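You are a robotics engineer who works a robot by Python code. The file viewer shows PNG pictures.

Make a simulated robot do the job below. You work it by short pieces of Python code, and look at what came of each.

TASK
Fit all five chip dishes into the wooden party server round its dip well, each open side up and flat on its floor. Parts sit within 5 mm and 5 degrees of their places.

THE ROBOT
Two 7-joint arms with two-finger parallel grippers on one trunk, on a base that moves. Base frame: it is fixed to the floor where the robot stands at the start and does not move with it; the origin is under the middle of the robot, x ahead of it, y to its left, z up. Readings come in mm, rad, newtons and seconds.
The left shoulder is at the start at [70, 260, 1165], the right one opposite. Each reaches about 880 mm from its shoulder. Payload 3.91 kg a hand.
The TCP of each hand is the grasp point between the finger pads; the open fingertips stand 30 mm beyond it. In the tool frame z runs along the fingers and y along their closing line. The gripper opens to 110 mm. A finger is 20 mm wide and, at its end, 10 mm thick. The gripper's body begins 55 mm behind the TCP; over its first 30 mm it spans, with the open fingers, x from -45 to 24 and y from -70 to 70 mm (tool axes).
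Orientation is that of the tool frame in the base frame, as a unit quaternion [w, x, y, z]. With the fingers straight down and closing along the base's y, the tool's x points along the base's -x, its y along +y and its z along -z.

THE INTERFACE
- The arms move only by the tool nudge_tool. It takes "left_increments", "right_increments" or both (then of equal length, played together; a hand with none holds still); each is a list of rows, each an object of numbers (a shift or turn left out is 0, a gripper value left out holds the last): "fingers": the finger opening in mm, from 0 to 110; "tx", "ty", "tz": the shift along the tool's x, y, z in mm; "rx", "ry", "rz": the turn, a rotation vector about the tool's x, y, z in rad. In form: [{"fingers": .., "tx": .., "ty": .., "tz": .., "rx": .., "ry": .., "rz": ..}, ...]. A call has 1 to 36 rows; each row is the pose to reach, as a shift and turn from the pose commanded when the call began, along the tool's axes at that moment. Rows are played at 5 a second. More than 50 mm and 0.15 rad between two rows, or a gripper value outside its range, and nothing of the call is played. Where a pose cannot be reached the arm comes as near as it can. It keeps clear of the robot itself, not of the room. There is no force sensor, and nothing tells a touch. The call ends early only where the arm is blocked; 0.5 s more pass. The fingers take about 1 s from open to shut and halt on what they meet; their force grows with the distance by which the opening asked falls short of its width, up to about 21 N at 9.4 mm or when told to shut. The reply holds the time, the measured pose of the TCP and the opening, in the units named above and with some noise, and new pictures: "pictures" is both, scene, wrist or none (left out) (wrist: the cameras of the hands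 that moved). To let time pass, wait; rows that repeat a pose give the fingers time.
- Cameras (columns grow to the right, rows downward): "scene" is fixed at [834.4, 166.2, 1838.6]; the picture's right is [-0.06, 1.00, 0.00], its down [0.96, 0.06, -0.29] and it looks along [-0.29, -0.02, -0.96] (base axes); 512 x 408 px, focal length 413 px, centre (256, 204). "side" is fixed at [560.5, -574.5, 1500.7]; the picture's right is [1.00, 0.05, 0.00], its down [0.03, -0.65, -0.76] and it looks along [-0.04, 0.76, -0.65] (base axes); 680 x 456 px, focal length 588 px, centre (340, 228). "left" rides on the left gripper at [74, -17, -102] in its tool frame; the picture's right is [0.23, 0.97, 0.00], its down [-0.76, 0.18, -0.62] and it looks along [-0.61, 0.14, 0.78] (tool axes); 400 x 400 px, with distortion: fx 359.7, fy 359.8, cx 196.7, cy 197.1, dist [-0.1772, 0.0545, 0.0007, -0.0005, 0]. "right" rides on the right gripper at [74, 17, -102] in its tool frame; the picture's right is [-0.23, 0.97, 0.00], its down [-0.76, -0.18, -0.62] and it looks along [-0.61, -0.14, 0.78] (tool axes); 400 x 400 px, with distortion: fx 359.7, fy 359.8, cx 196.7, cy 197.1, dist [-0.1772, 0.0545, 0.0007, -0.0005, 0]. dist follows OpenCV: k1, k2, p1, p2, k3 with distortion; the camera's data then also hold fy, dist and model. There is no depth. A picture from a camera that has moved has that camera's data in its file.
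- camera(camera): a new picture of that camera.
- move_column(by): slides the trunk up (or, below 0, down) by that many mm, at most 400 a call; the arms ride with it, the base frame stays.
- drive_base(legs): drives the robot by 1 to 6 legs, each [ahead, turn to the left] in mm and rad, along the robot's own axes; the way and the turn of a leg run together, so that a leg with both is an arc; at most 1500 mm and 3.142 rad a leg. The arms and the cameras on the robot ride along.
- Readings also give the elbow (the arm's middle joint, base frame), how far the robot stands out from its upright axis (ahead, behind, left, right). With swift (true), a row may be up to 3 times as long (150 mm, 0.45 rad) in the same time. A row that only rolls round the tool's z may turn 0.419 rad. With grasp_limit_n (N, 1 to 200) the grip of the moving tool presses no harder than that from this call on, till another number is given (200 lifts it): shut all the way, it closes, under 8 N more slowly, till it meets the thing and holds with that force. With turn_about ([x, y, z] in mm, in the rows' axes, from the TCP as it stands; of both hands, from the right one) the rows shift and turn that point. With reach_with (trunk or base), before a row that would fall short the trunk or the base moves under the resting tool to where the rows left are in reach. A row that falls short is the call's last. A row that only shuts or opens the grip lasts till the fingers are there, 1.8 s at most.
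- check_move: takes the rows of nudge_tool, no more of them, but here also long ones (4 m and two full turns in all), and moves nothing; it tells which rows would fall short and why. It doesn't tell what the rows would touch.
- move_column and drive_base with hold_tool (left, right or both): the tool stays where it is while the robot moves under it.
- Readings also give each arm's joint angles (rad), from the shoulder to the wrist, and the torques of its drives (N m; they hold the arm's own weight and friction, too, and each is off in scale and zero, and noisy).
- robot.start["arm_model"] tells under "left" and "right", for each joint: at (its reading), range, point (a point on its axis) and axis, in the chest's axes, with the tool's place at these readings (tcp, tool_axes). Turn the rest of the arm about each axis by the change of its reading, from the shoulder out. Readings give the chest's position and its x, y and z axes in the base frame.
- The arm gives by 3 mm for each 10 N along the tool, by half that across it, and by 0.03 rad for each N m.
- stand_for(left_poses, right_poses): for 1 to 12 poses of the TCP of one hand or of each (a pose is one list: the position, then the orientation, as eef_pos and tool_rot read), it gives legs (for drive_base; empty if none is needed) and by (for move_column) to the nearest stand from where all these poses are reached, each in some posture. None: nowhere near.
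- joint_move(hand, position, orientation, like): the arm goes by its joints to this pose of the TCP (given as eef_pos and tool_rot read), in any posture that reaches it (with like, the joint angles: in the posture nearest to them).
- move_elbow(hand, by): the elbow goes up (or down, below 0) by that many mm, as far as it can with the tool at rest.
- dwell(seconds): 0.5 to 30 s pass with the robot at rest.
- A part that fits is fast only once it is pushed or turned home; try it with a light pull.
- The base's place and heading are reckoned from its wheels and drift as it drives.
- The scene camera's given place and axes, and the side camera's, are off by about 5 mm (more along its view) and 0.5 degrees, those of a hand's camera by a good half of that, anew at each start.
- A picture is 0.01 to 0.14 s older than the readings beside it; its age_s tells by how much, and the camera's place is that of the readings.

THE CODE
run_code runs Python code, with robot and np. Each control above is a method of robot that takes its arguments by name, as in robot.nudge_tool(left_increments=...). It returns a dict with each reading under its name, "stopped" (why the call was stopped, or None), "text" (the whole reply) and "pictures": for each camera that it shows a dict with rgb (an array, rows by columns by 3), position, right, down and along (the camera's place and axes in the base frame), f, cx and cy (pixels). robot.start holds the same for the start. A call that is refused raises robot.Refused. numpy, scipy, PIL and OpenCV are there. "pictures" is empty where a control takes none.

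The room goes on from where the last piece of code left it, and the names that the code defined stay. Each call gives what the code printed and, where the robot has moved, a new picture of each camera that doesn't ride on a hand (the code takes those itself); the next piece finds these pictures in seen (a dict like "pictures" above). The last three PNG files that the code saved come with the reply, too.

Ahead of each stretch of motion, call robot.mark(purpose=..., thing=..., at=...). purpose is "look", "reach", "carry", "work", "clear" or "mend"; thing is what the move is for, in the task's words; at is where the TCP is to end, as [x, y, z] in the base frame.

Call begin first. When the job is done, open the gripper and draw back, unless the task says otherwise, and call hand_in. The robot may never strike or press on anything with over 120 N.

Request:
begin()

```text
The code runs in /workdir/runs/start0.
time_s: 0.0
left_eef_pos: [519.0, 401.1, 1045.6]
left_tool_rot: [0.0, 0.0, 1.0, -0.001]
left_opening: 109.9
left_joint angles: [2.203, 0.806, -2.115, 1.689, -1.459, 0.412, 2.358]
left_joint torques: [14.87, -7.8, 9.71, -3.18, 0.07, 0.04, 0.22]
left_elbow: [306.9, 515.7, 1316.2]
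right_eef_pos: [305.1, -86.1, 1148.8]
right_tool_rot: [0.0, 0.0, 1.0, 0.0]
right_opening: 110.1
right_joint angles: [2.194, 0.251, -1.23, 2.311, -1.459, 0.764, -2.501]
right_joint torques: [14.57, 0.42, 5.78, -4.75, 0.03, -0.13, 0.21]
right_elbow: [366.8, -326.9, 1390.9]
trunk travel left (down, up): [-675.0, 265.0]
robot x, y, heading: [-0.9, -1.0, 0.005]
stands out: [573.0, 284.0, 597.0, 404.0]
chest position: [0.3, 0.6, 1164.6]
chest axes: [[1.0, 0.0, -0.0002], [0.0, 1.0, -0.0001], [0.0002, 0.0001, 1.0]]
at 0 s; pictures: scene, side
```

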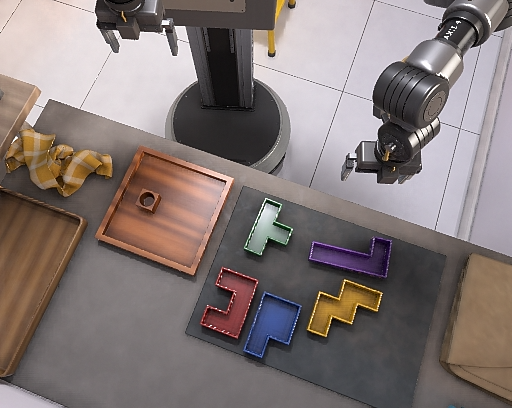

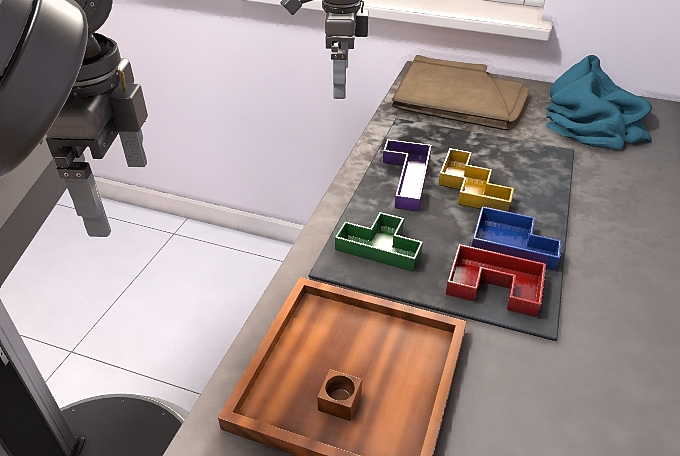

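```python
from PIL import Image
import cv2, json
S=robot.start
print({k:v for k,v in S.items() if k not in ('pictures','text')})
for k,p in S['pictures'].items():
    print(k,{a:b for a,b in p.items() if a!='rgb'})
def up(rgb,box,s,name):
    im=Image.fromarray(rgb).crop(box); im=im.resize((im.width*s,im.height*s),Image.BICUBIC); im.save(name)
up(S['pictures']['scene']['rgb'],(80,130,260,290),6,'a.png')
up(S['pictures']['scene']['rgb'],(190,185,410,370),5,'b.png')
up(S['pictures']['side']['rgb'],(200,120,580,456),3,'c.png')
```

```text
{'stopped': None, 'time_s': 0.0, 'left_eef_pos': [519.0, 401.1, 1045.6], 'left_tool_rot': [0.0, 0.0, 1.0, -0.001], 'left_opening': 109.9, 'left_joint angles': [2.203, 0.806, -2.115, 1.689, -1.459, 0.412, 2.358], 'left_joint torques': [14.87, -7.8, 9.71, -3.18, 0.07, 0.04, 0.22], 'left_elbow': [306.9, 515.7, 1316.2], 'right_eef_pos': [305.1, -86.1, 1148.8], 'right_tool_rot': [0.0, 0.0, 1.0, 0.0], 'right_opening': 110.1, 'right_joint angles': [2.194, 0.251, -1.23, 2.311, -1.459, 0.764, -2.501], 'right_joint torques': [14.57, 0.42, 5.78, -4.75, 0.03, -0.13, 0.21], 'right_elbow': [366.8, -326.9, 1390.9], 'trunk travel left (down, up)': [-675.0, 265.0], 'robot x, y, heading': [-0.9, -1.0, 0.005], 'stands out': [573.0, 284.0, 597.0, 404.0], 'chest position': [0.3, 0.6, 1164.6], 'chest axes': [[1.0, 0.0, -0.0002], [0.0, 1.0, -0.0001], [0.0002, 0.0001, 1.0]], 'arm_model': {'left': {'at': [2.20313, 0.80617, -2.11569, 1.68948, -1.45997, 0.41155, 2.35864], 'range': [[-1.15192, 2.96706], [-0.40143, 2.56563], [-2.56563, 2.56563], [0.03491, 2.51327], [-1.46608, 1.46608], [-2.00713, 2.00713], [-3.00197, 3.00197]], 'point': [[69.8, 187.6, 0.1], [69.8, 260.0, 0.1], [133.2, 341.9, 46.6], [306.0, 514.7, 153.4], [496.1, 378.5, 142.3], [518.1, 400.4, 71.2], [518.2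, 400.4, 16.2]], 'axis': [[0.0, -1.0, -0.0001], [-0.5912, -0.0001, 0.8065], [-0.5583, -0.7216, -0.4094], [0.2039, 0.3589, -0.9108], [-0.6496, -0.6465, -0.4002], [-0.7054, 0.7088, -0.0001], [-0.0002, -0.0001, 1.0]], 'slides': [False, False, False, False, False, False, False], 'tcp': [518.2, 400.4, -118.8], 'tool_axes': [[-1.0, 0.0, -0.0002], [0.0, 1.0, 0.0001], [0.0002, 0.0001, -1.0]]}, 'right': {'at': [2.19423, 0.2515, -1.23116, 2.31099, -1.45997, 0.7648, -2.50088], 'range': [[-1.15192, 2.96706], [-0.40143, 2.56563], [-2.56563, 2.56563], [0.03491, 2.51327], [-1.46608, 1.46608], [-2.00713, 2.00713], [-3.00197, 3.00197]], 'point': [[69.8, -187.9, 0.1], [69.8, -260.3, 0.0], [159.1, -288.6, 64.2], [367.2, -326.2, 226.7], [261.4, -117.4, 229.5], [304.4, -85.3, 173.5], [304.4, -85.3, 118.5]], 'axis': [[0.0, -1.0, -0.0001], [0.5839, 0.0001, -0.8118], [0.7863, -0.2489, 0.5655], [-0.6179, -0.3227, 0.717], [0.5779, 0.432, 0.6924], [-0.5983, 0.8013, -0.0006], [0.0003, -0.0005, -1.0]], 'slides': [False, False, False, False, False, False, False], 'tcp': [304.5, -85.4, -16.5], 'tool_axes': [[-1.0, -0.0006, -0.0003], [-0.0006, 1.0, -0.0005], [0.0003, -0.0005, -1.0]]}}}
scene {'position': array([ 834.4,  166.2, 1838.6]), 'right': array([-0.0628,  0.998 ,  0.    ]), 'down': array([ 0.9563,  0.0602, -0.2862]), 'along': array([-0.2856, -0.018 , -0.9582]), 'f': 413.4, 'cx': 256.0, 'cy': 204.0, 'age_s': 0.053}
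right {'position': array([ 232.1,  -67.8, 1250.3]), 'right': array([ 0.2265,  0.974 , -0.    ]), 'down': array([ 0.7623, -0.1773,  0.6226]), 'along': array([ 0.6063, -0.1411, -0.7826]), 'f': 359.7, 'cx': 196.7, 'cy': 197.1, 'fy': 359.8, 'dist': array([-0.1772,  0.0545,  0.0007, -0.0005,  0.    ]), 'model': 'radial', 'age_s': 0.05}
left {'position': array([ 444.9,  384.5, 1148.7]), 'right': array([-2.280e-01,  9.737e-01, -8.000e-04]), 'down': array([0.7621, 0.1789, 0.6223]), 'along': array([ 0.606 ,  0.1413, -0.7827]), 'f': 359.7, 'cx': 196.7, 'cy': 197.1, 'fy': 359.8, 'dist': array([-0.1772,  0.0545,  0.0007, -0.0005,  0.    ]), 'model': 'radial', 'age_s': 0.033}
side {'position': array([ 560.5, -574.5, 1500.7]), 'right': array([0.9989, 0.0478, 0.    ]), 'down': array([ 0.031 , -0.6482, -0.7609]), 'along': array([-0.0364,  0.76  , -0.6489]), 'f': 588.2, 'cx': 340.0, 'cy': 228.0, 'age_s': 0.037}
at 0 s; pictures: a.png, b.png, c.png
```

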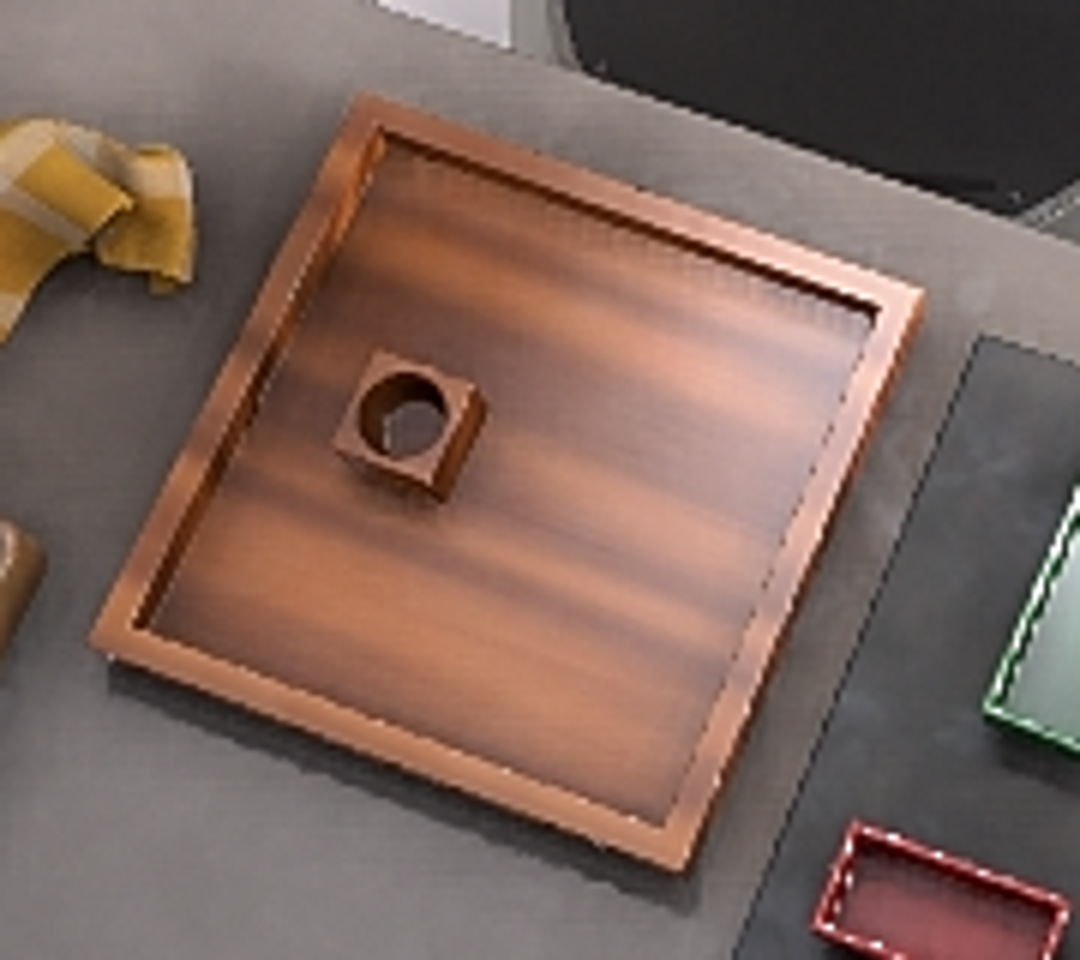

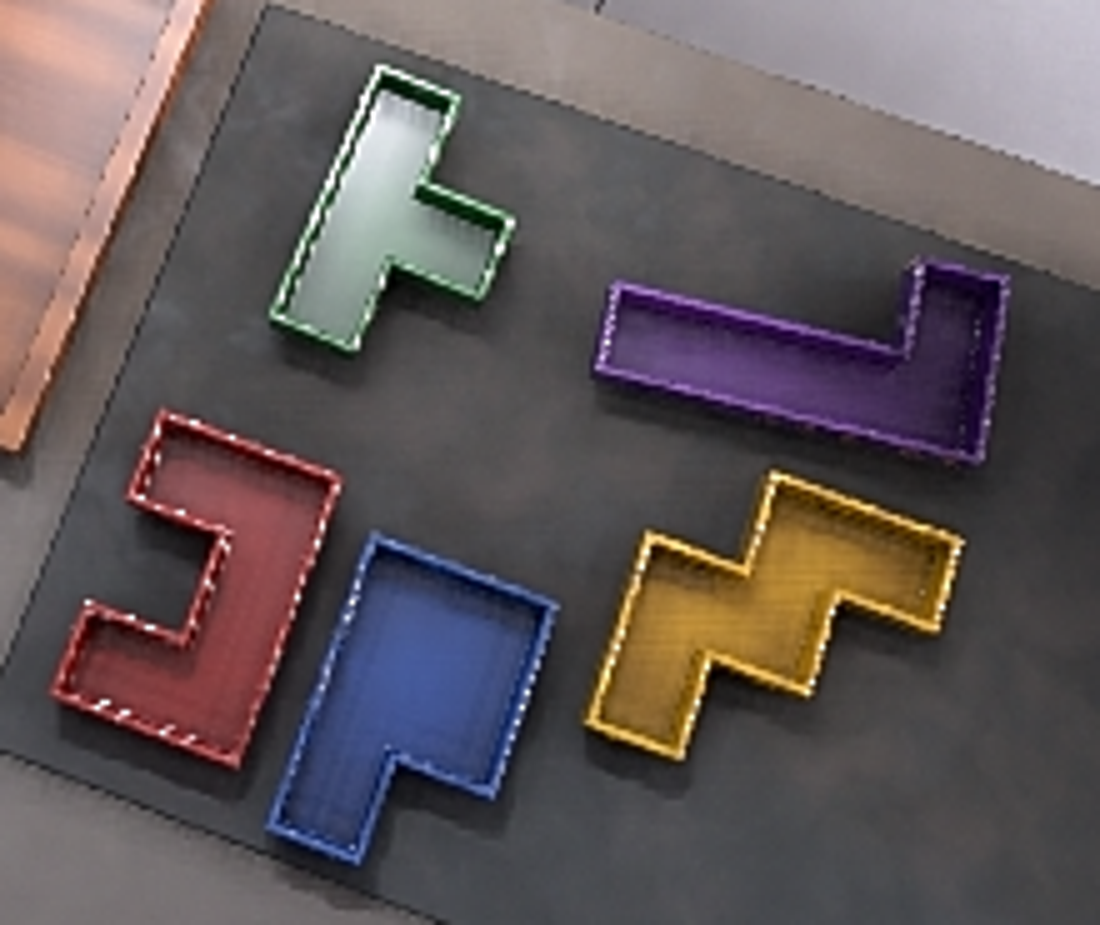

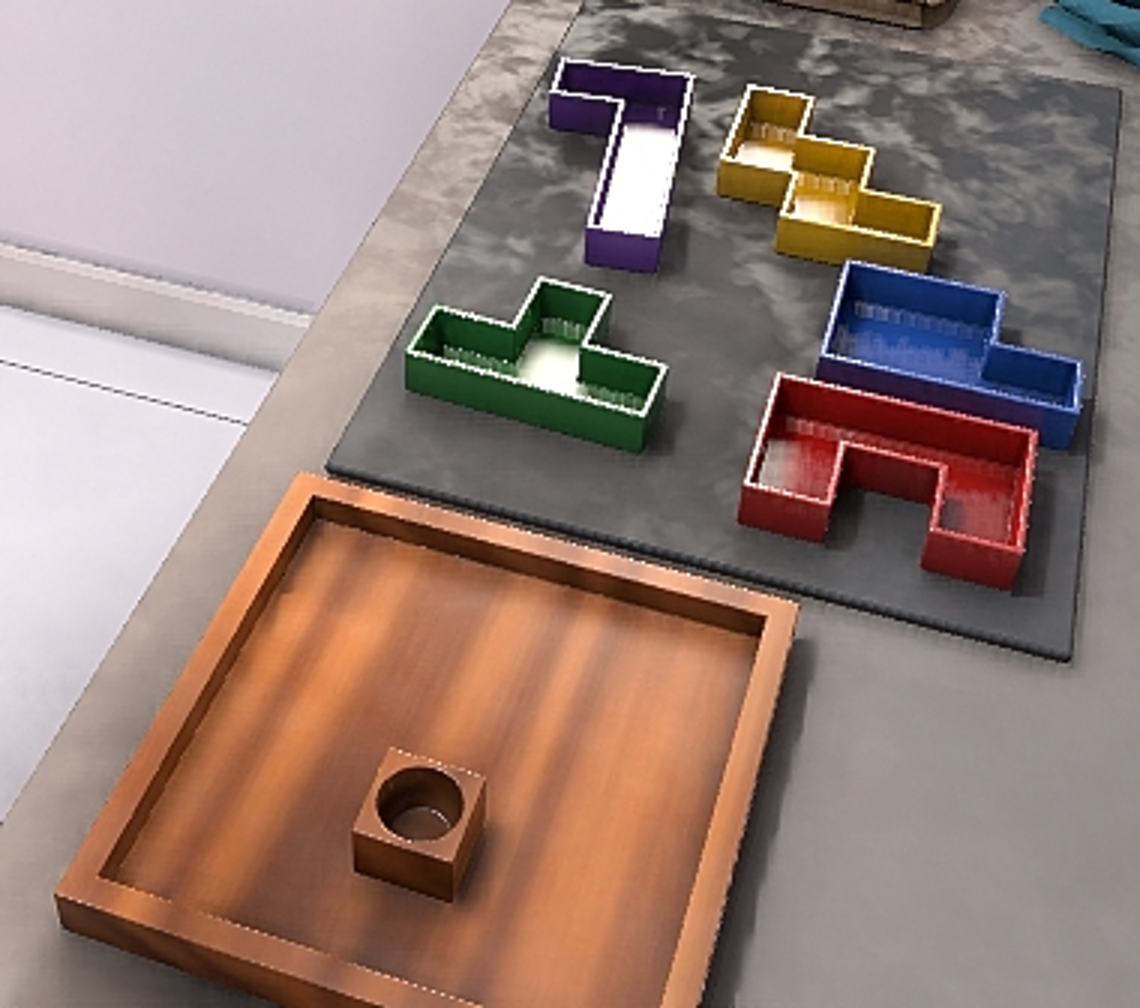

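```python
P0=S['pictures']
def ray(p,uv):
    uv=np.array(uv,float)
    if 'dist' in p:
        K=np.array([[p['f'],0,p['cx']],[0,p['fy'],p['cy']],[0,0,1]])
        n=cv2.undistortPoints(uv.reshape(1,1,2),K,np.array(p['dist'])).ravel()
    else: n=(uv-[p['cx'],p['cy']])/p['f']
    d=np.array(p['right'])*n[0]+np.array(p['down'])*n[1]+np.array(p['along'])
    return np.array(p['position'],float),d/np.linalg.norm(d)
def tri(obs):
    A=np.zeros((3,3));b=np.zeros(3)
    for o,d in obs:
        M=np.eye(3)-np.outer(d,d);A+=M;b+=M@o
    X=np.linalg.solve(A,b)
    return X,[np.linalg.norm(np.cross(X-o,d)) for o,d in obs]
def onz(p,uv,z):
    o,d=ray(p,uv); return o+d*(z-o[2])/d[2]
def A(x,y): return (80+x/6-.5,130+y/6-.5)
def B(x,y): return (190+x/5-.5,185+y/5-.5)
def C(x,y): return (200+x/3-.5,120+y/3-.5)
pairs={'tray o NL':(A(925,288),C(300,474)),'tray o FL':(A(685,868),C(799,603)),'tray o NR':(A(362,92),C(55,895)),
'tray i NL':(A(880,310),C(315,497)),'tray i FL':(A(662,828),C(765,617)),'tray i NR':(A(380,127),C(97,877)),
'well1':(A(375,350),C(352,834)),'well2':(A(475,382),C(390,747)),'well3':(A(435,487),C(487,775)),'well4':(A(333,447),C(455,861)),
'g1':(B(380,66),C(407,349)),'g2':(B(460,97),C(438,307)),'g3':(B(516,217),C(541,279)),'g4':(B(482,299),C(611,294)),'g5':(B(355,350),C(667,366)),'g6':(B(271,318),C(645,414)),
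'r1':(B(162,410),C(743,486)),'r2':(B(342,477),C(780,374)),'r3':(B(237,768),C(1037,431)),'r4':(B(52,695),C(1024,551)),
'p1':(B(613,281),C(587,229)),'p2':(B(594,373),C(662,236)),'p3':(B(982,463),C(694,74)),'p4':(B(1009,276),C(562,59)),
'mat':(B(268,4),C(327,467)),}
for k,(a,c) in pairs.items():
    X,e=tri([ray(P0['scene'],a),ray(P0['side'],c)]);print(k,X.round(1),np.round(e,1))
Image.fromarray(np.hstack([P0['left']['rgb'],P0['right']['rgb']])).resize((1600,800),Image.BICUBIC).save('a.png')
```

```text
tray o NL [465.   85.1 830.5] [0.9 0.9]
tray o FL [719.9   7.9 830.6] [0.6 0.6]
tray o NR [ 387.7 -170.8  831.7] [2.1 2.1]
tray i NL [475.7  66.8 831.9] [1.9 1.9]
tray i FL [703.3  -2.6 831. ] [1.8 1.8]
tray i NR [ 403.6 -160.7  830.7] [2.1 2.1]
well1 [ 511.8 -143.6  844.9] [1.8 1.8]
well2 [524.6 -99.2 846.8] [1.1 1.1]
well3 [ 569.3 -110.3  843.8] [2.3 2.3]
well4 [ 555.9 -154.9  845.5] [1.5 1.5]
g1 [518.4 170.8 845.7] [2. 2.]
g2 [533.  211.5 843.8] [0.6 0.6]
g3 [592.8 242.  842.4] [0.5 0.5]
g4 [634.5 227.1 844.4] [1.4 1.4]
g5 [663.5 166.7 843.2] [1.1 1.1]
g6 [649.8 125.2 844.5] [1.9 1.9]
r1 [697.9  75.8 842.1] [1.4 1.4]
r2 [725.3 164.  842.7] [0.4 0.4]
r3 [859.2 124.4 842.6] [1.3 1.3]
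r4 [833.1  36.4 843.2] [0.7 0.7]
p1 [621.7 290.7 843.4] [1.1 1.1]
p2 [667.3 282.5 845.8] [1.6 1.6]
p3 [699.1 468.2 844.9] [1.1 1.1]
p4 [608.  483.6 844.9] [0.3 0.3]
mat [477.2 110.1 810.9] [1.7 1.7]
at 0 s; pictures: a.png
```

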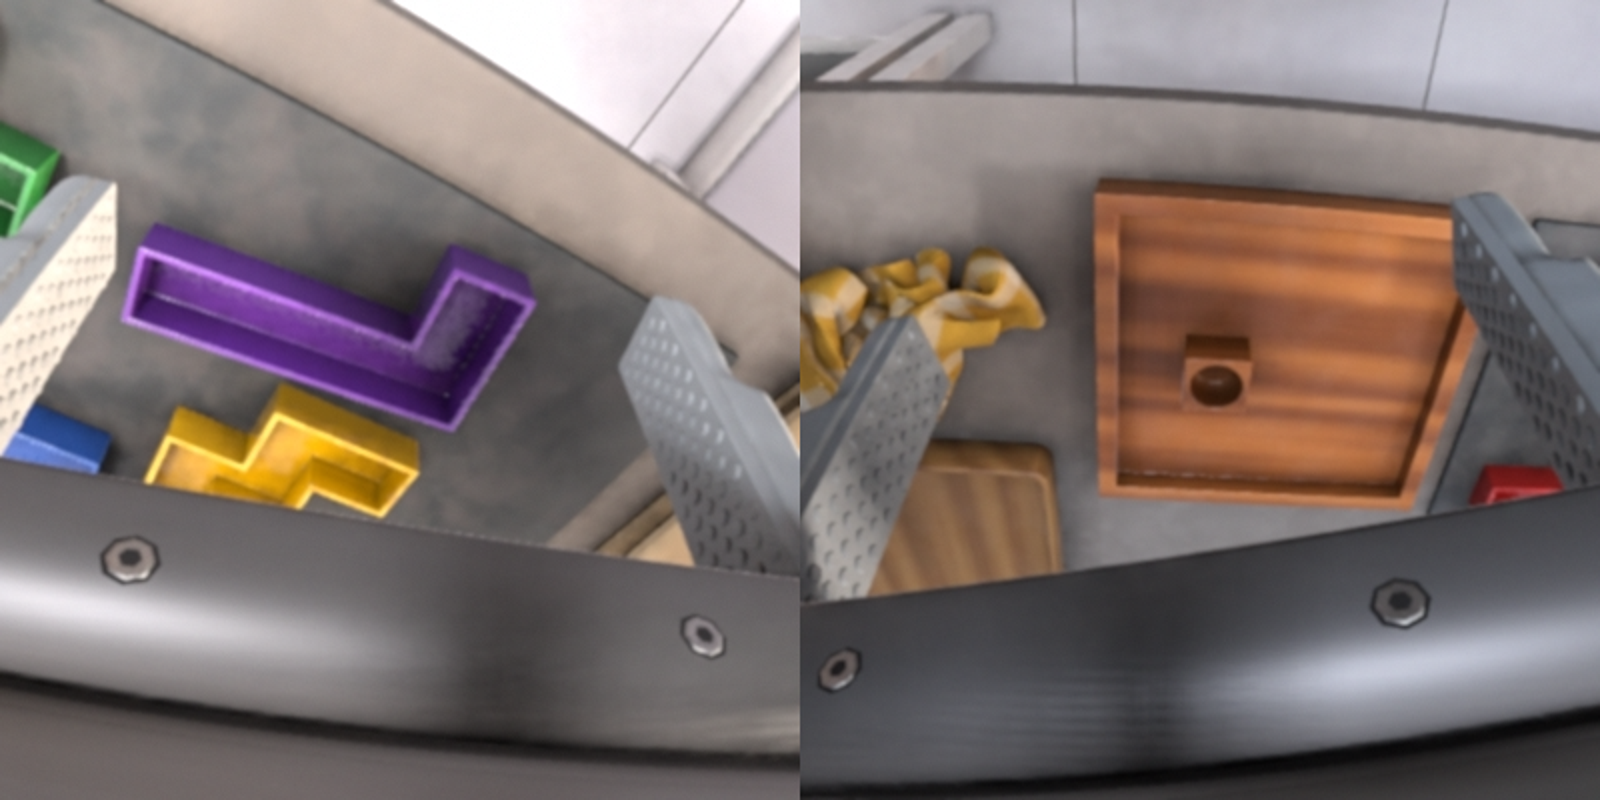

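```python
SH={'T':[(0,0),(1,0),(2,0),(1,1)],'L':[(1,0),(1,1),(1,2),(1,3),(0,3)],'U':[(0,0),(0,1),(1,1),(2,1),(2,0)],'P':[(0,0),(0,1),(1,0),(1,1),(2,0)],'W':[(0,1),(0,2),(1,1),(1,0),(2,0)]}
def rotc(c,k):
    for _ in range(k): c=[(-b,a) for a,b in c]
    return c
opts={}
for n,c in SH.items():
    opts[n]=[]
    for k in range(4):
        r=rotc(c,k)
        for i in range(-5,9):
            for j in range(-5,9):
                s={(a+i,b+j) for a,b in r}
                if all(0<=a<5 and 0<=b<5 for a,b in s) and (2,1) not in s: opts[n].append((k,i,j,s))
sols=[]
def rec(ns,used,cur):
    if not ns: sols.append(dict(cur));return
    for o in opts[ns[0]]:
        if not(o[3]&used): rec(ns[1:],used|o[3],cur+[(ns[0],o)])
rec(list(SH),set(),[])
for s in sols:
    g=[['o']*5 for _ in range(5)]
    for n,o in s.items():
        for a,b in o[3]: g[a][b]=n
    print('\n'.join(' '.join(r) for r in g),{n:o[:3] for n,o in s.items()},'\n')
def snap(cam,n=6):
    ps=[robot.camera(camera=cam) for _ in range(n)]
    ps=[p['pictures'][cam] for p in ps]
    q=dict(ps[-1]); q['rgb']=np.mean([p['rgb'].astype(np.float32) for p in ps],0)
    for k in('position','right','down','along'): q[k]=np.mean([p[k] for p in ps],0)
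    q['spread']=np.std([p['position'] for p in ps],0)
    return q
V0={c:snap(c) for c in('scene','side','left','right')}
for c in V0: print(c,V0[c]['position'],V0[c]['spread'])
r=robot.camera(camera='left');print(r.keys(),r['text'])
def u8(x): return np.clip(x,0,255).astype(np.uint8)
up(u8(V0['side']['rgb']),(20,20,200,250),5,'a.png')
up(u8(V0['side']['rgb']),(290,0,400,120),8,'b.png')
up(u8(V0['scene']['rgb']),(320,90,460,200),7,'c.png')
```

```text
W W P P P
L W W P P
L o W U U
L T T T U
L L T U U {'T': (3, 3, 3), 'L': (3, 1, 1), 'U': (0, 2, 3), 'P': (3, 0, 4), 'W': (3, 0, 2)} 

scene [ 834.4  166.2 1838.6] [0.00000000e+00 2.84217094e-14 2.27373675e-13]
side [ 560.5 -574.5 1500.7] [0. 0. 0.]
left [ 444.9  384.5 1148.7] [5.68434189e-14 0.00000000e+00 0.00000000e+00]
right [ 232.1  -67.8 1250.3] [0. 0. 0.]
dict_keys(['stopped', 'text', 'taken', 'pictures']) taken
at 0 s; pictures: a.png, b.png, c.png
```

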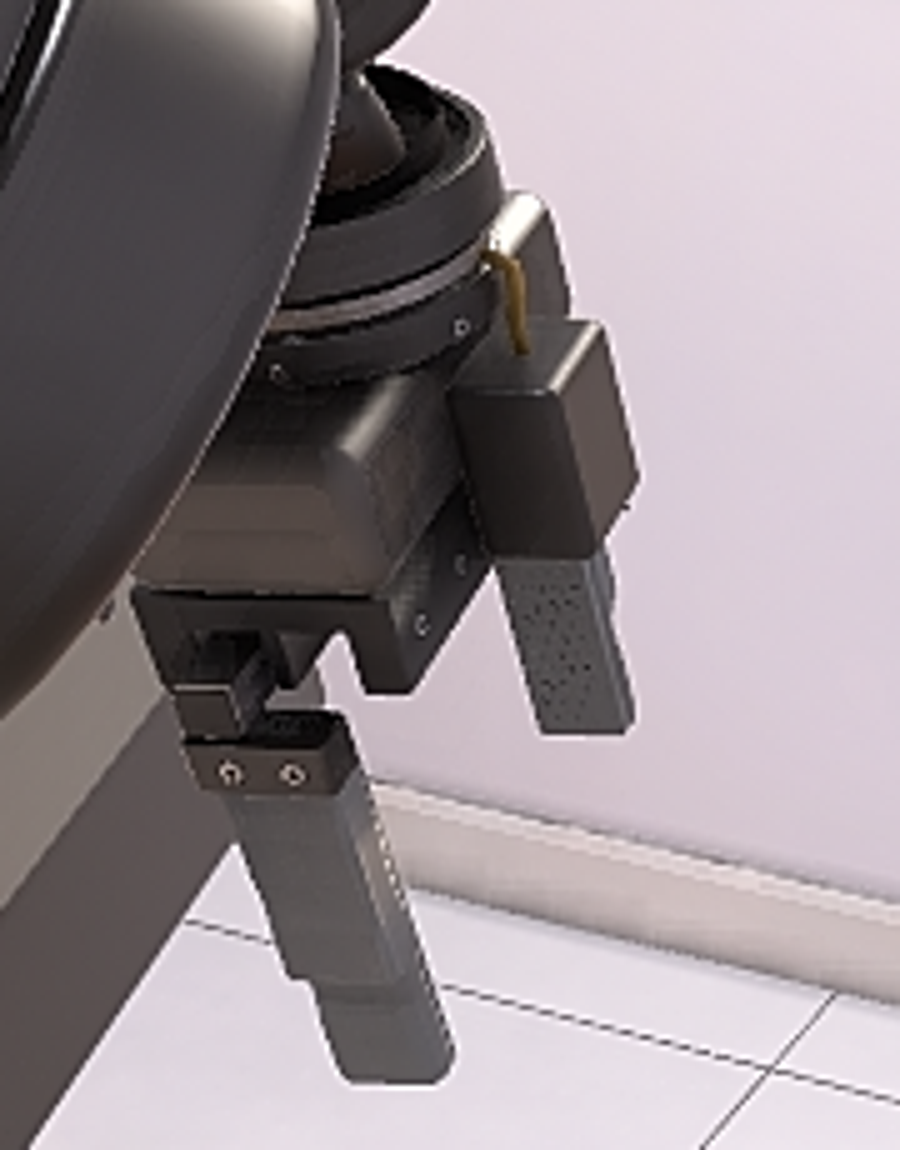

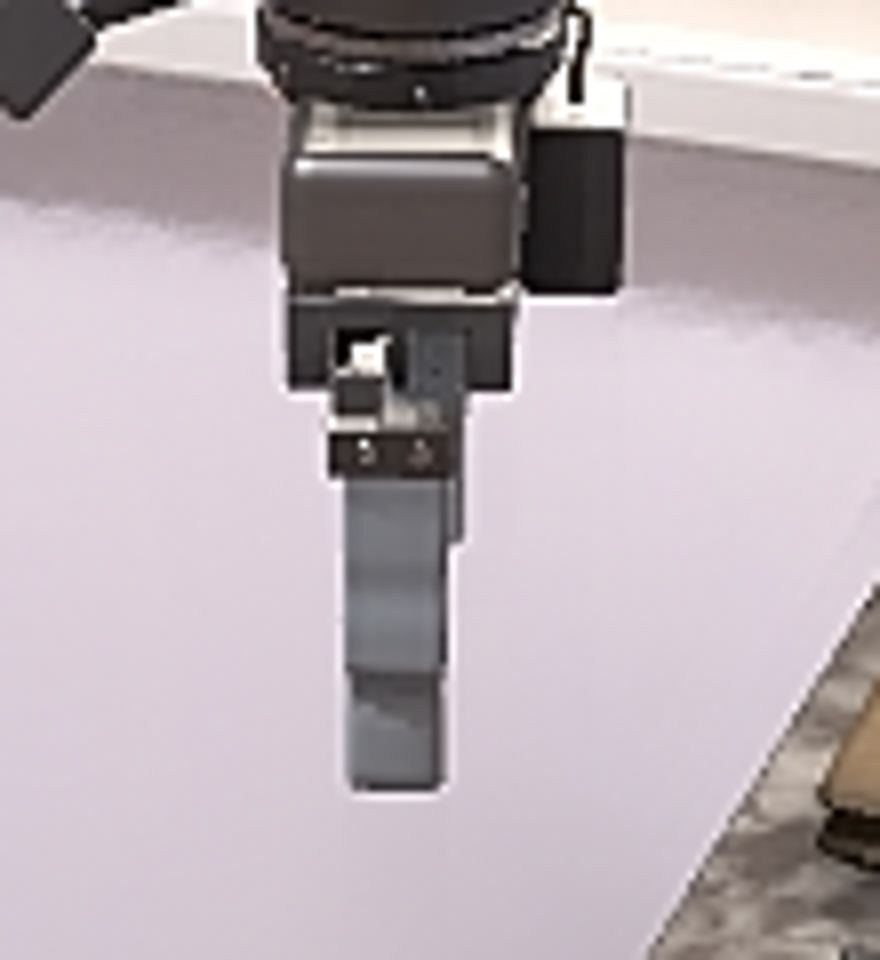

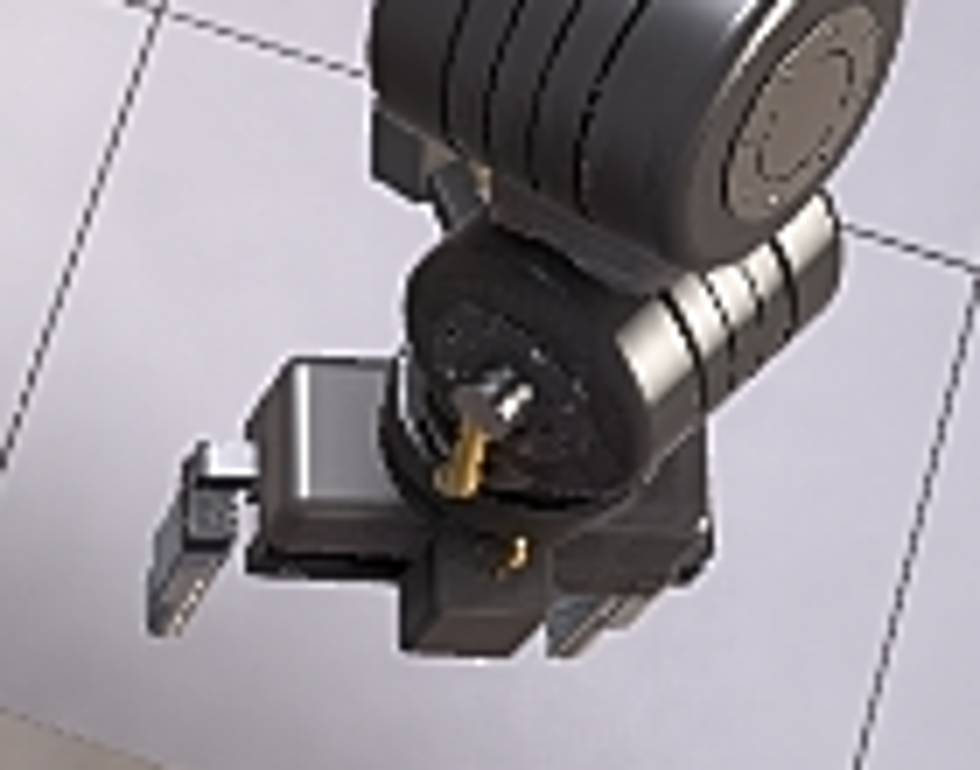

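```python
lib=r'''
import numpy as np, cv2
from PIL import Image
from scipy.spatial.transform import Rotation as Rot
from scipy.ndimage import map_coordinates, gaussian_filter
from scipy.optimize import least_squares
def Rz(a): 
    c,s=np.cos(a),np.sin(a); return np.array([[c,-s,0],[s,c,0],[0,0,1.]])
def rv(v): return cv2.Rodrigues(np.array(v,float))[0]
def qR(q): return Rot.from_quat([q[1],q[2],q[3],q[0]]).as_matrix()
def Rq(R):
    q=Rot.from_matrix(R).as_quat(); return [q[3],q[0],q[1],q[2]]
R0=np.diag([-1.,1,-1])
# dishes in the tray's cell axes (as they lie when placed); frame origin = tray centre when at its place
CELLS={'W':[(0,0),(0,1),(1,1),(1,2),(2,2)],'P':[(0,2),(0,3),(0,4),(1,3),(1,4)],'L':[(1,0),(2,0),(3,0),(4,0),(4,1)],'U':[(2,3),(2,4),(3,4),(4,3),(4,4)],'T':[(3,1),(3,2),(3,3),(4,2)]}
GRIP={'W':(0.9,1.5),'P':(0.5,3.2),'L':(2.8,0.0),'U':(3.0,4.0),'T':(3.5,2.0)}
def outline(cells):
    E={}
    for a,b in cells:
        c=[(a-.5,b-.5),(a+.5,b-.5),(a+.5,b+.5),(a-.5,b+.5)]
        for i in range(4):
            p,q=c[i],c[(i+1)%4]
            if (q,p) in E: del E[(q,p)]
            else: E[(p,q)]=1
    nx={p:q for p,q in E}; p=min(nx); L=[p]
    while nx[L[-1]]!=p: L.append(nx[L[-1]])
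    L=np.array(L); V=[];N=[]
    for i in range(len(L)):
        d0=L[i]-L[i-1]; d1=L[(i+1)%len(L)]-L[i]
        if abs(d0@d1)<.5: V.append(L[i]); N.append(np.array([-d0[1],d0[0]])+np.array([-d1[1],d1[0]]))
    return np.array(V),np.array(N)
OUT={n:outline(c) for n,c in CELLS.items()}
def poly(n,G,ins):
    V,N=OUT[n]; return (V-GRIP[n])*G['p']+N*ins
def ring(P,z): 
    Q=np.c_[P,np.full(len(P),z)]; return np.stack([Q,np.roll(Q,-1,0)],1)
def vert(P,z0,z1): return np.stack([np.c_[P,np.full(len(P),z0)],np.c_[P,np.full(len(P),z1)]],1)
SQ=np.array([[-1,-1],[1,-1],[1,1],[-1,1.]])
# local z=0 : top of the dish / top of the tray's rim
def edges(n,G):
    if n=='tray':
        wc=np.array([0,-G['p']]); an=np.arange(24)*np.pi/12
        return {'to':ring(SQ*G['ao'],0),'ti':ring(SQ*G['ai'],0),'fi':ring(SQ*G['ai'],-G['hr']),'bo':ring(SQ*G['ao'],-G['ht']),
          'wt':ring(SQ*G['aw']+wc,G['hw']),'wb':ring(SQ*G['aw']+wc,-G['hr']),'wv':vert(SQ*G['aw']+wc,-G['hr'],G['hw']),
          'wc':ring(np.c_[np.cos(an),np.sin(an)]*G['rw']+wc,G['hw'])}
    o=poly(n,G,G['g']); i=poly(n,G,G['g']+G['t'])
    return {'to':ring(o,0),'ti':ring(i,0),'bo':ring(o,-G['h']),'vo':vert(o,-G['h'],0),'fi':ring(i,-G['h']+G['tf'])}
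def boxes(n,G):
    B=[]
    if n=='tray':
        o=SQ*G['ao'];i=SQ*G['ai'];z0=-G['ht']
        B.append(([-G['aw'],-G['p']-G['aw'],-G['hr']],[G['aw'],-G['p']+G['aw'],G['hw']]))
    else: o=poly(n,G,G['g']); i=poly(n,G,G['g']+G['t']); z0=-G['h']
    for k in range(len(o)):
        q=np.array([o[k],o[k-1],i[k],i[k-1]]); B.append((np.r_[q.min(0),z0],np.r_[q.max(0),0]))
    if n!='tray':
        for c in CELLS[n]:
            m=(np.array(c)-GRIP[n])*G['p']; s=G['p']/2-G['g']
            B.append((np.r_[m-s,z0],np.r_[m+s,z0+G['tf']]))
    return np.array(B,float)
def handboxes(op):
    h=op/2;B=[]
    for s in(1,-1):
        for t,w,z0,z1 in((11.5,11.5,0,31.5),(17,12.5,-42,7),(22,15,-60,-36)):
            y=sorted([s*(h-1.5),s*(h+t)]); B.append(([-w,y[0],z0],[w,y[1],z1]))
    B.append(([-45,-75,-90],[25.5,75,-53.5]))
    return np.array(B,float)
def hit(o,X,B,eps=0.25):
    d=X-o; d=np.where(abs(d)<1e-9,1e-9,d)
    t0=(B[None,:,0]+eps-o)/d[:,None]; t1=(B[None,:,1]-eps-o)/d[:,None]
    a=np.minimum(t0,t1).max(2); b=np.maximum(t0,t1).min(2)
    return ((a<b)&(a<1)&(b>0)).any(1)
def proj(K,cam,X):
    R,o=cam; c=(X-o)@R; x=c[...,0]/c[...,2]; y=c[...,1]/c[...,2]
    if 'dist' in K:
        k1,k2,p1,p2,k3=K['dist']; r=x*x+y*y; f=1+k1*r+k2*r*r
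        x,y=x*f+2*p1*x*y+p2*(r+2*x*x),y*f+p1*(r+2*y*y)+2*p2*x*y
    return np.stack([K['f']*x+K['cx'],K.get('fy',K['f'])*y+K['cy']],-1)
def camof(p):
    M=np.c_[p['right'],p['down'],p['along']].astype(float); U,_,Vt=np.linalg.svd(M); return U@Vt,np.array(p['position'],float)
def samples(K,cam,objs,G,hands=(),step=5.,kinds=None,only=None):
    out=[]; H,W=K['rgb'].shape[:2]; BB={n:boxes(n,G) for n in objs}
    for n,(R,t) in objs.items():
        if only and n not in only: continue
        for kind,E in edges(n,G).items():
            if kinds and kind not in kinds: continue
            ei=[];ss=[]
            for k,e in enumerate(E):
                Ew=e@R.T+t
                if (((Ew-cam[1])@cam[0])[:,2]<20).any(): continue
                L=min(np.linalg.norm(np.diff(proj(K,cam,Ew),axis=0)),900)
                if kind=='wc': s=np.array([0.])
                else:
                    m=int((L-5)/step)
                    if m<1: continue
                    s=(2.5+(np.arange(m)+.5)*(L-5)/m)/L
                ei+=[k]*len(s); ss+=list(s)
            if not ei: continue
            ei=np.array(ei);ss=np.array(ss)
            X=(E[ei,0]+(E[ei,1]-E[ei,0])*ss[:,None])@R.T+t
            D=(E[ei,1]-E[ei,0])@R.T; D/=np.linalg.norm(D,axis=1)[:,None]
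            uv=proj(K,cam,X); c=(X-cam[1])@cam[0]
            ok=(uv[:,0]>4)&(uv[:,0]<W-5)&(uv[:,1]>4)&(uv[:,1]<H-5)&(np.hypot(c[:,0],c[:,1])<1.1*c[:,2])
            for m,(Rm,tm) in objs.items(): ok&=~hit((cam[1]-tm)@Rm,(X-tm)@Rm,BB[m])
            for Rm,tm,op in hands: ok&=~hit((cam[1]-tm)@Rm,(X-tm)@Rm,handboxes(op),0)
            if not ok.any(): continue
            d=proj(K,cam,X+D*.1)-uv; d/=np.linalg.norm(d,axis=1)[:,None]
            out.append(dict(n=n,kind=kind,ei=ei[ok],s=ss[ok],uv=uv[ok],nrm=np.c_[-d[:,1],d[:,0]][ok]))
    return out
def measure(K,S,win,thr=4.):
    if 'lin' not in K: K['lin']=np.asarray(K['rgb'],np.float32)
    im=K['lin']; off=np.arange(-win-1,win+1.01,.25)
    allp=np.vstack([s['uv'] for s in S]); alln=np.vstack([s['nrm'] for s in S])
    res=[]
    for s in S:
        tg=np.c_[s['nrm'][:,1],-s['nrm'][:,0]]
        P=s['uv'][:,None,None]+off[None,:,None,None]*s['nrm'][:,None,None]+np.array([-1.5,-.5,.5,1.5])[None,None,:,None]*tg[:,None,None]
        pr=np.stack([map_coordinates(im[...,c],[P[...,1],P[...,0]],order=1,mode='nearest').mean(2) for c in range(3)],-1)
        g=np.linalg.norm(pr[:,4:]-pr[:,:-4],axis=2); o=off[2:-2]
        g=gaussian_filter(g,(0,1.0))
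        pk=(g[:,1:-1]>=g[:,:-2])&(g[:,1:-1]>g[:,2:])&(g[:,1:-1]>thr)
        sc=np.where(pk,np.sqrt(g[:,1:-1])*np.exp(-.5*(o[1:-1]/(win*.6))**2),0)
        j=sc.argmax(1)+1; ok=sc.max(1)>0; r=np.arange(len(j))
        a,b,c=g[r,j-1],g[r,j],g[r,j+1]; d=o[j]+.25*.5*(a-c)/np.minimum(a-2*b+c,-1e-6)
        if ok.any():
            q={k:(v[ok] if isinstance(v,np.ndarray) else v) for k,v in s.items()}
            q['m']=(s['uv']+s['nrm']*d[:,None])[ok]; q['w']=np.minimum(1,b/15)[ok]; q['d']=d[ok]; res.append(q)
    return res
def resid(K,cam,objs,G,M,cache=None):
    out=[]; cache={} if cache is None else cache
    Xs=[]
    for s in M:
        if s['n'] not in cache: cache[s['n']]=edges(s['n'],G)
        E=cache[s['n']][s['kind']]; R,t=objs[s['n']]; ei=s['ei']
        Xs.append((E[ei,0]+(E[ei,1]-E[ei,0])*s['s'][:,None])@R.T+t)
    uv=proj(K,cam,np.vstack(Xs))
    return ((uv-np.vstack([s['m'] for s in M]))*np.vstack([s['nrm'] for s in M])).sum(1)*np.concatenate([s['w'] for s in M])
def overlay(K,S,name,box=None,sc=3,gain=1.):
    H,W=K['rgb'].shape[:2]; box=box or (0,0,W,H)
    im=Image.fromarray(np.clip(255*(np.clip(K['rgb'],0,255)/255.)**(1/gain),0,255).astype(np.uint8)).crop(box); im=np.array(im.resize((im.width*sc,im.height*sc),Image.BICUBIC))
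    for s in S:
        for p in s['uv']:
            q=(p+.5-box[:2])*sc-.5; cv2.circle(im,(int(q[0]*16),int(q[1]*16)),22,(0,255,255) if s['kind'] in('to','ti','wt','wc') else (255,255,0),-1,cv2.LINE_AA,4)
    if name: Image.fromarray(im).save(name)
    return im
'''
open('lib.py','w').write(lib); exec(lib)
G=dict(p=47.6,g=1.3,t=2.5,h=33,tf=3,ao=133.5,ai=119.5,hr=19,ht=26,aw=22.8,hw=14,rw=18.5)
# first poses from clicked top corners in the scene picture
clicks={'T':[(380,66),(460,97),(428,179),(516,217),(482,299),(391,266),(355,350),(271,318)],
'U':[(162,410),(342,477),(237,768),(52,695),(89,601),(181,634),(219,537),(128,498)],
'L':[(613,281),(594,373),(982,463),(1009,276),(919,260),(903,347)],
'P':[(373,533),(558,604),(494,799),(397,763),(360,864),(267,829)],
'W':[(774,471),(964,540),(938,633),(838,600),(809,696),(711,661),(682,760),(585,724),(647,531),(743,565)]}
pose={}
for n,c in clicks.items():
    X=np.array([onz(P0['scene'],B(*p),844)[:2] for p in c]); Q=poly(n,G,G['g'])
    a0=np.radians(-17+(0 if n=='U' else 90)); t=X.mean(0)-Rz(a0)[:2,:2]@Q.mean(0); x=np.r_[t,a0]
    def f(x):
        Y=Q@Rz(x[2])[:2,:2].T+x[:2]; j=np.linalg.norm(X[:,None]-Y[None],axis=2).argmin(1); return (X-Y[j]).ravel()
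    r=least_squares(f,x); pose[n]=r.x; print(n,r.x[:2].round(1),np.degrees(r.x[2]).round(1),np.abs(r.fun).max().round(1))
objs={n:(Rz(x[2]),np.r_[x[:2],844]) for n,x in pose.items()}
objs['tray']=(Rz(np.radians(-17)),np.array([553.7,-81.5,831]))
for c,box,sc,nm in(('side',(200,120,580,456),3,'a.png'),('left',None,3,'b.png'),('right',None,3,'c.png')):
    K=V0[c]; hands=[(qR(S[c+'_tool_rot']),np.array(S[c+'_eef_pos']),110)] if c in('left','right') else []
    overlay(K,samples(K,camof(K),objs,G,hands),nm,box,sc)
```

```text
T [600.  190.7] 71.1 1.3
U [786.6 122.7] -16.6 1.4
L [664.2 393.3] 80.2 1.9
P [822.7 206.9] 73.3 0.6
W [760.  372.8] 73.3 1.5
at 0 s; pictures: a.png, b.png, c.png
```

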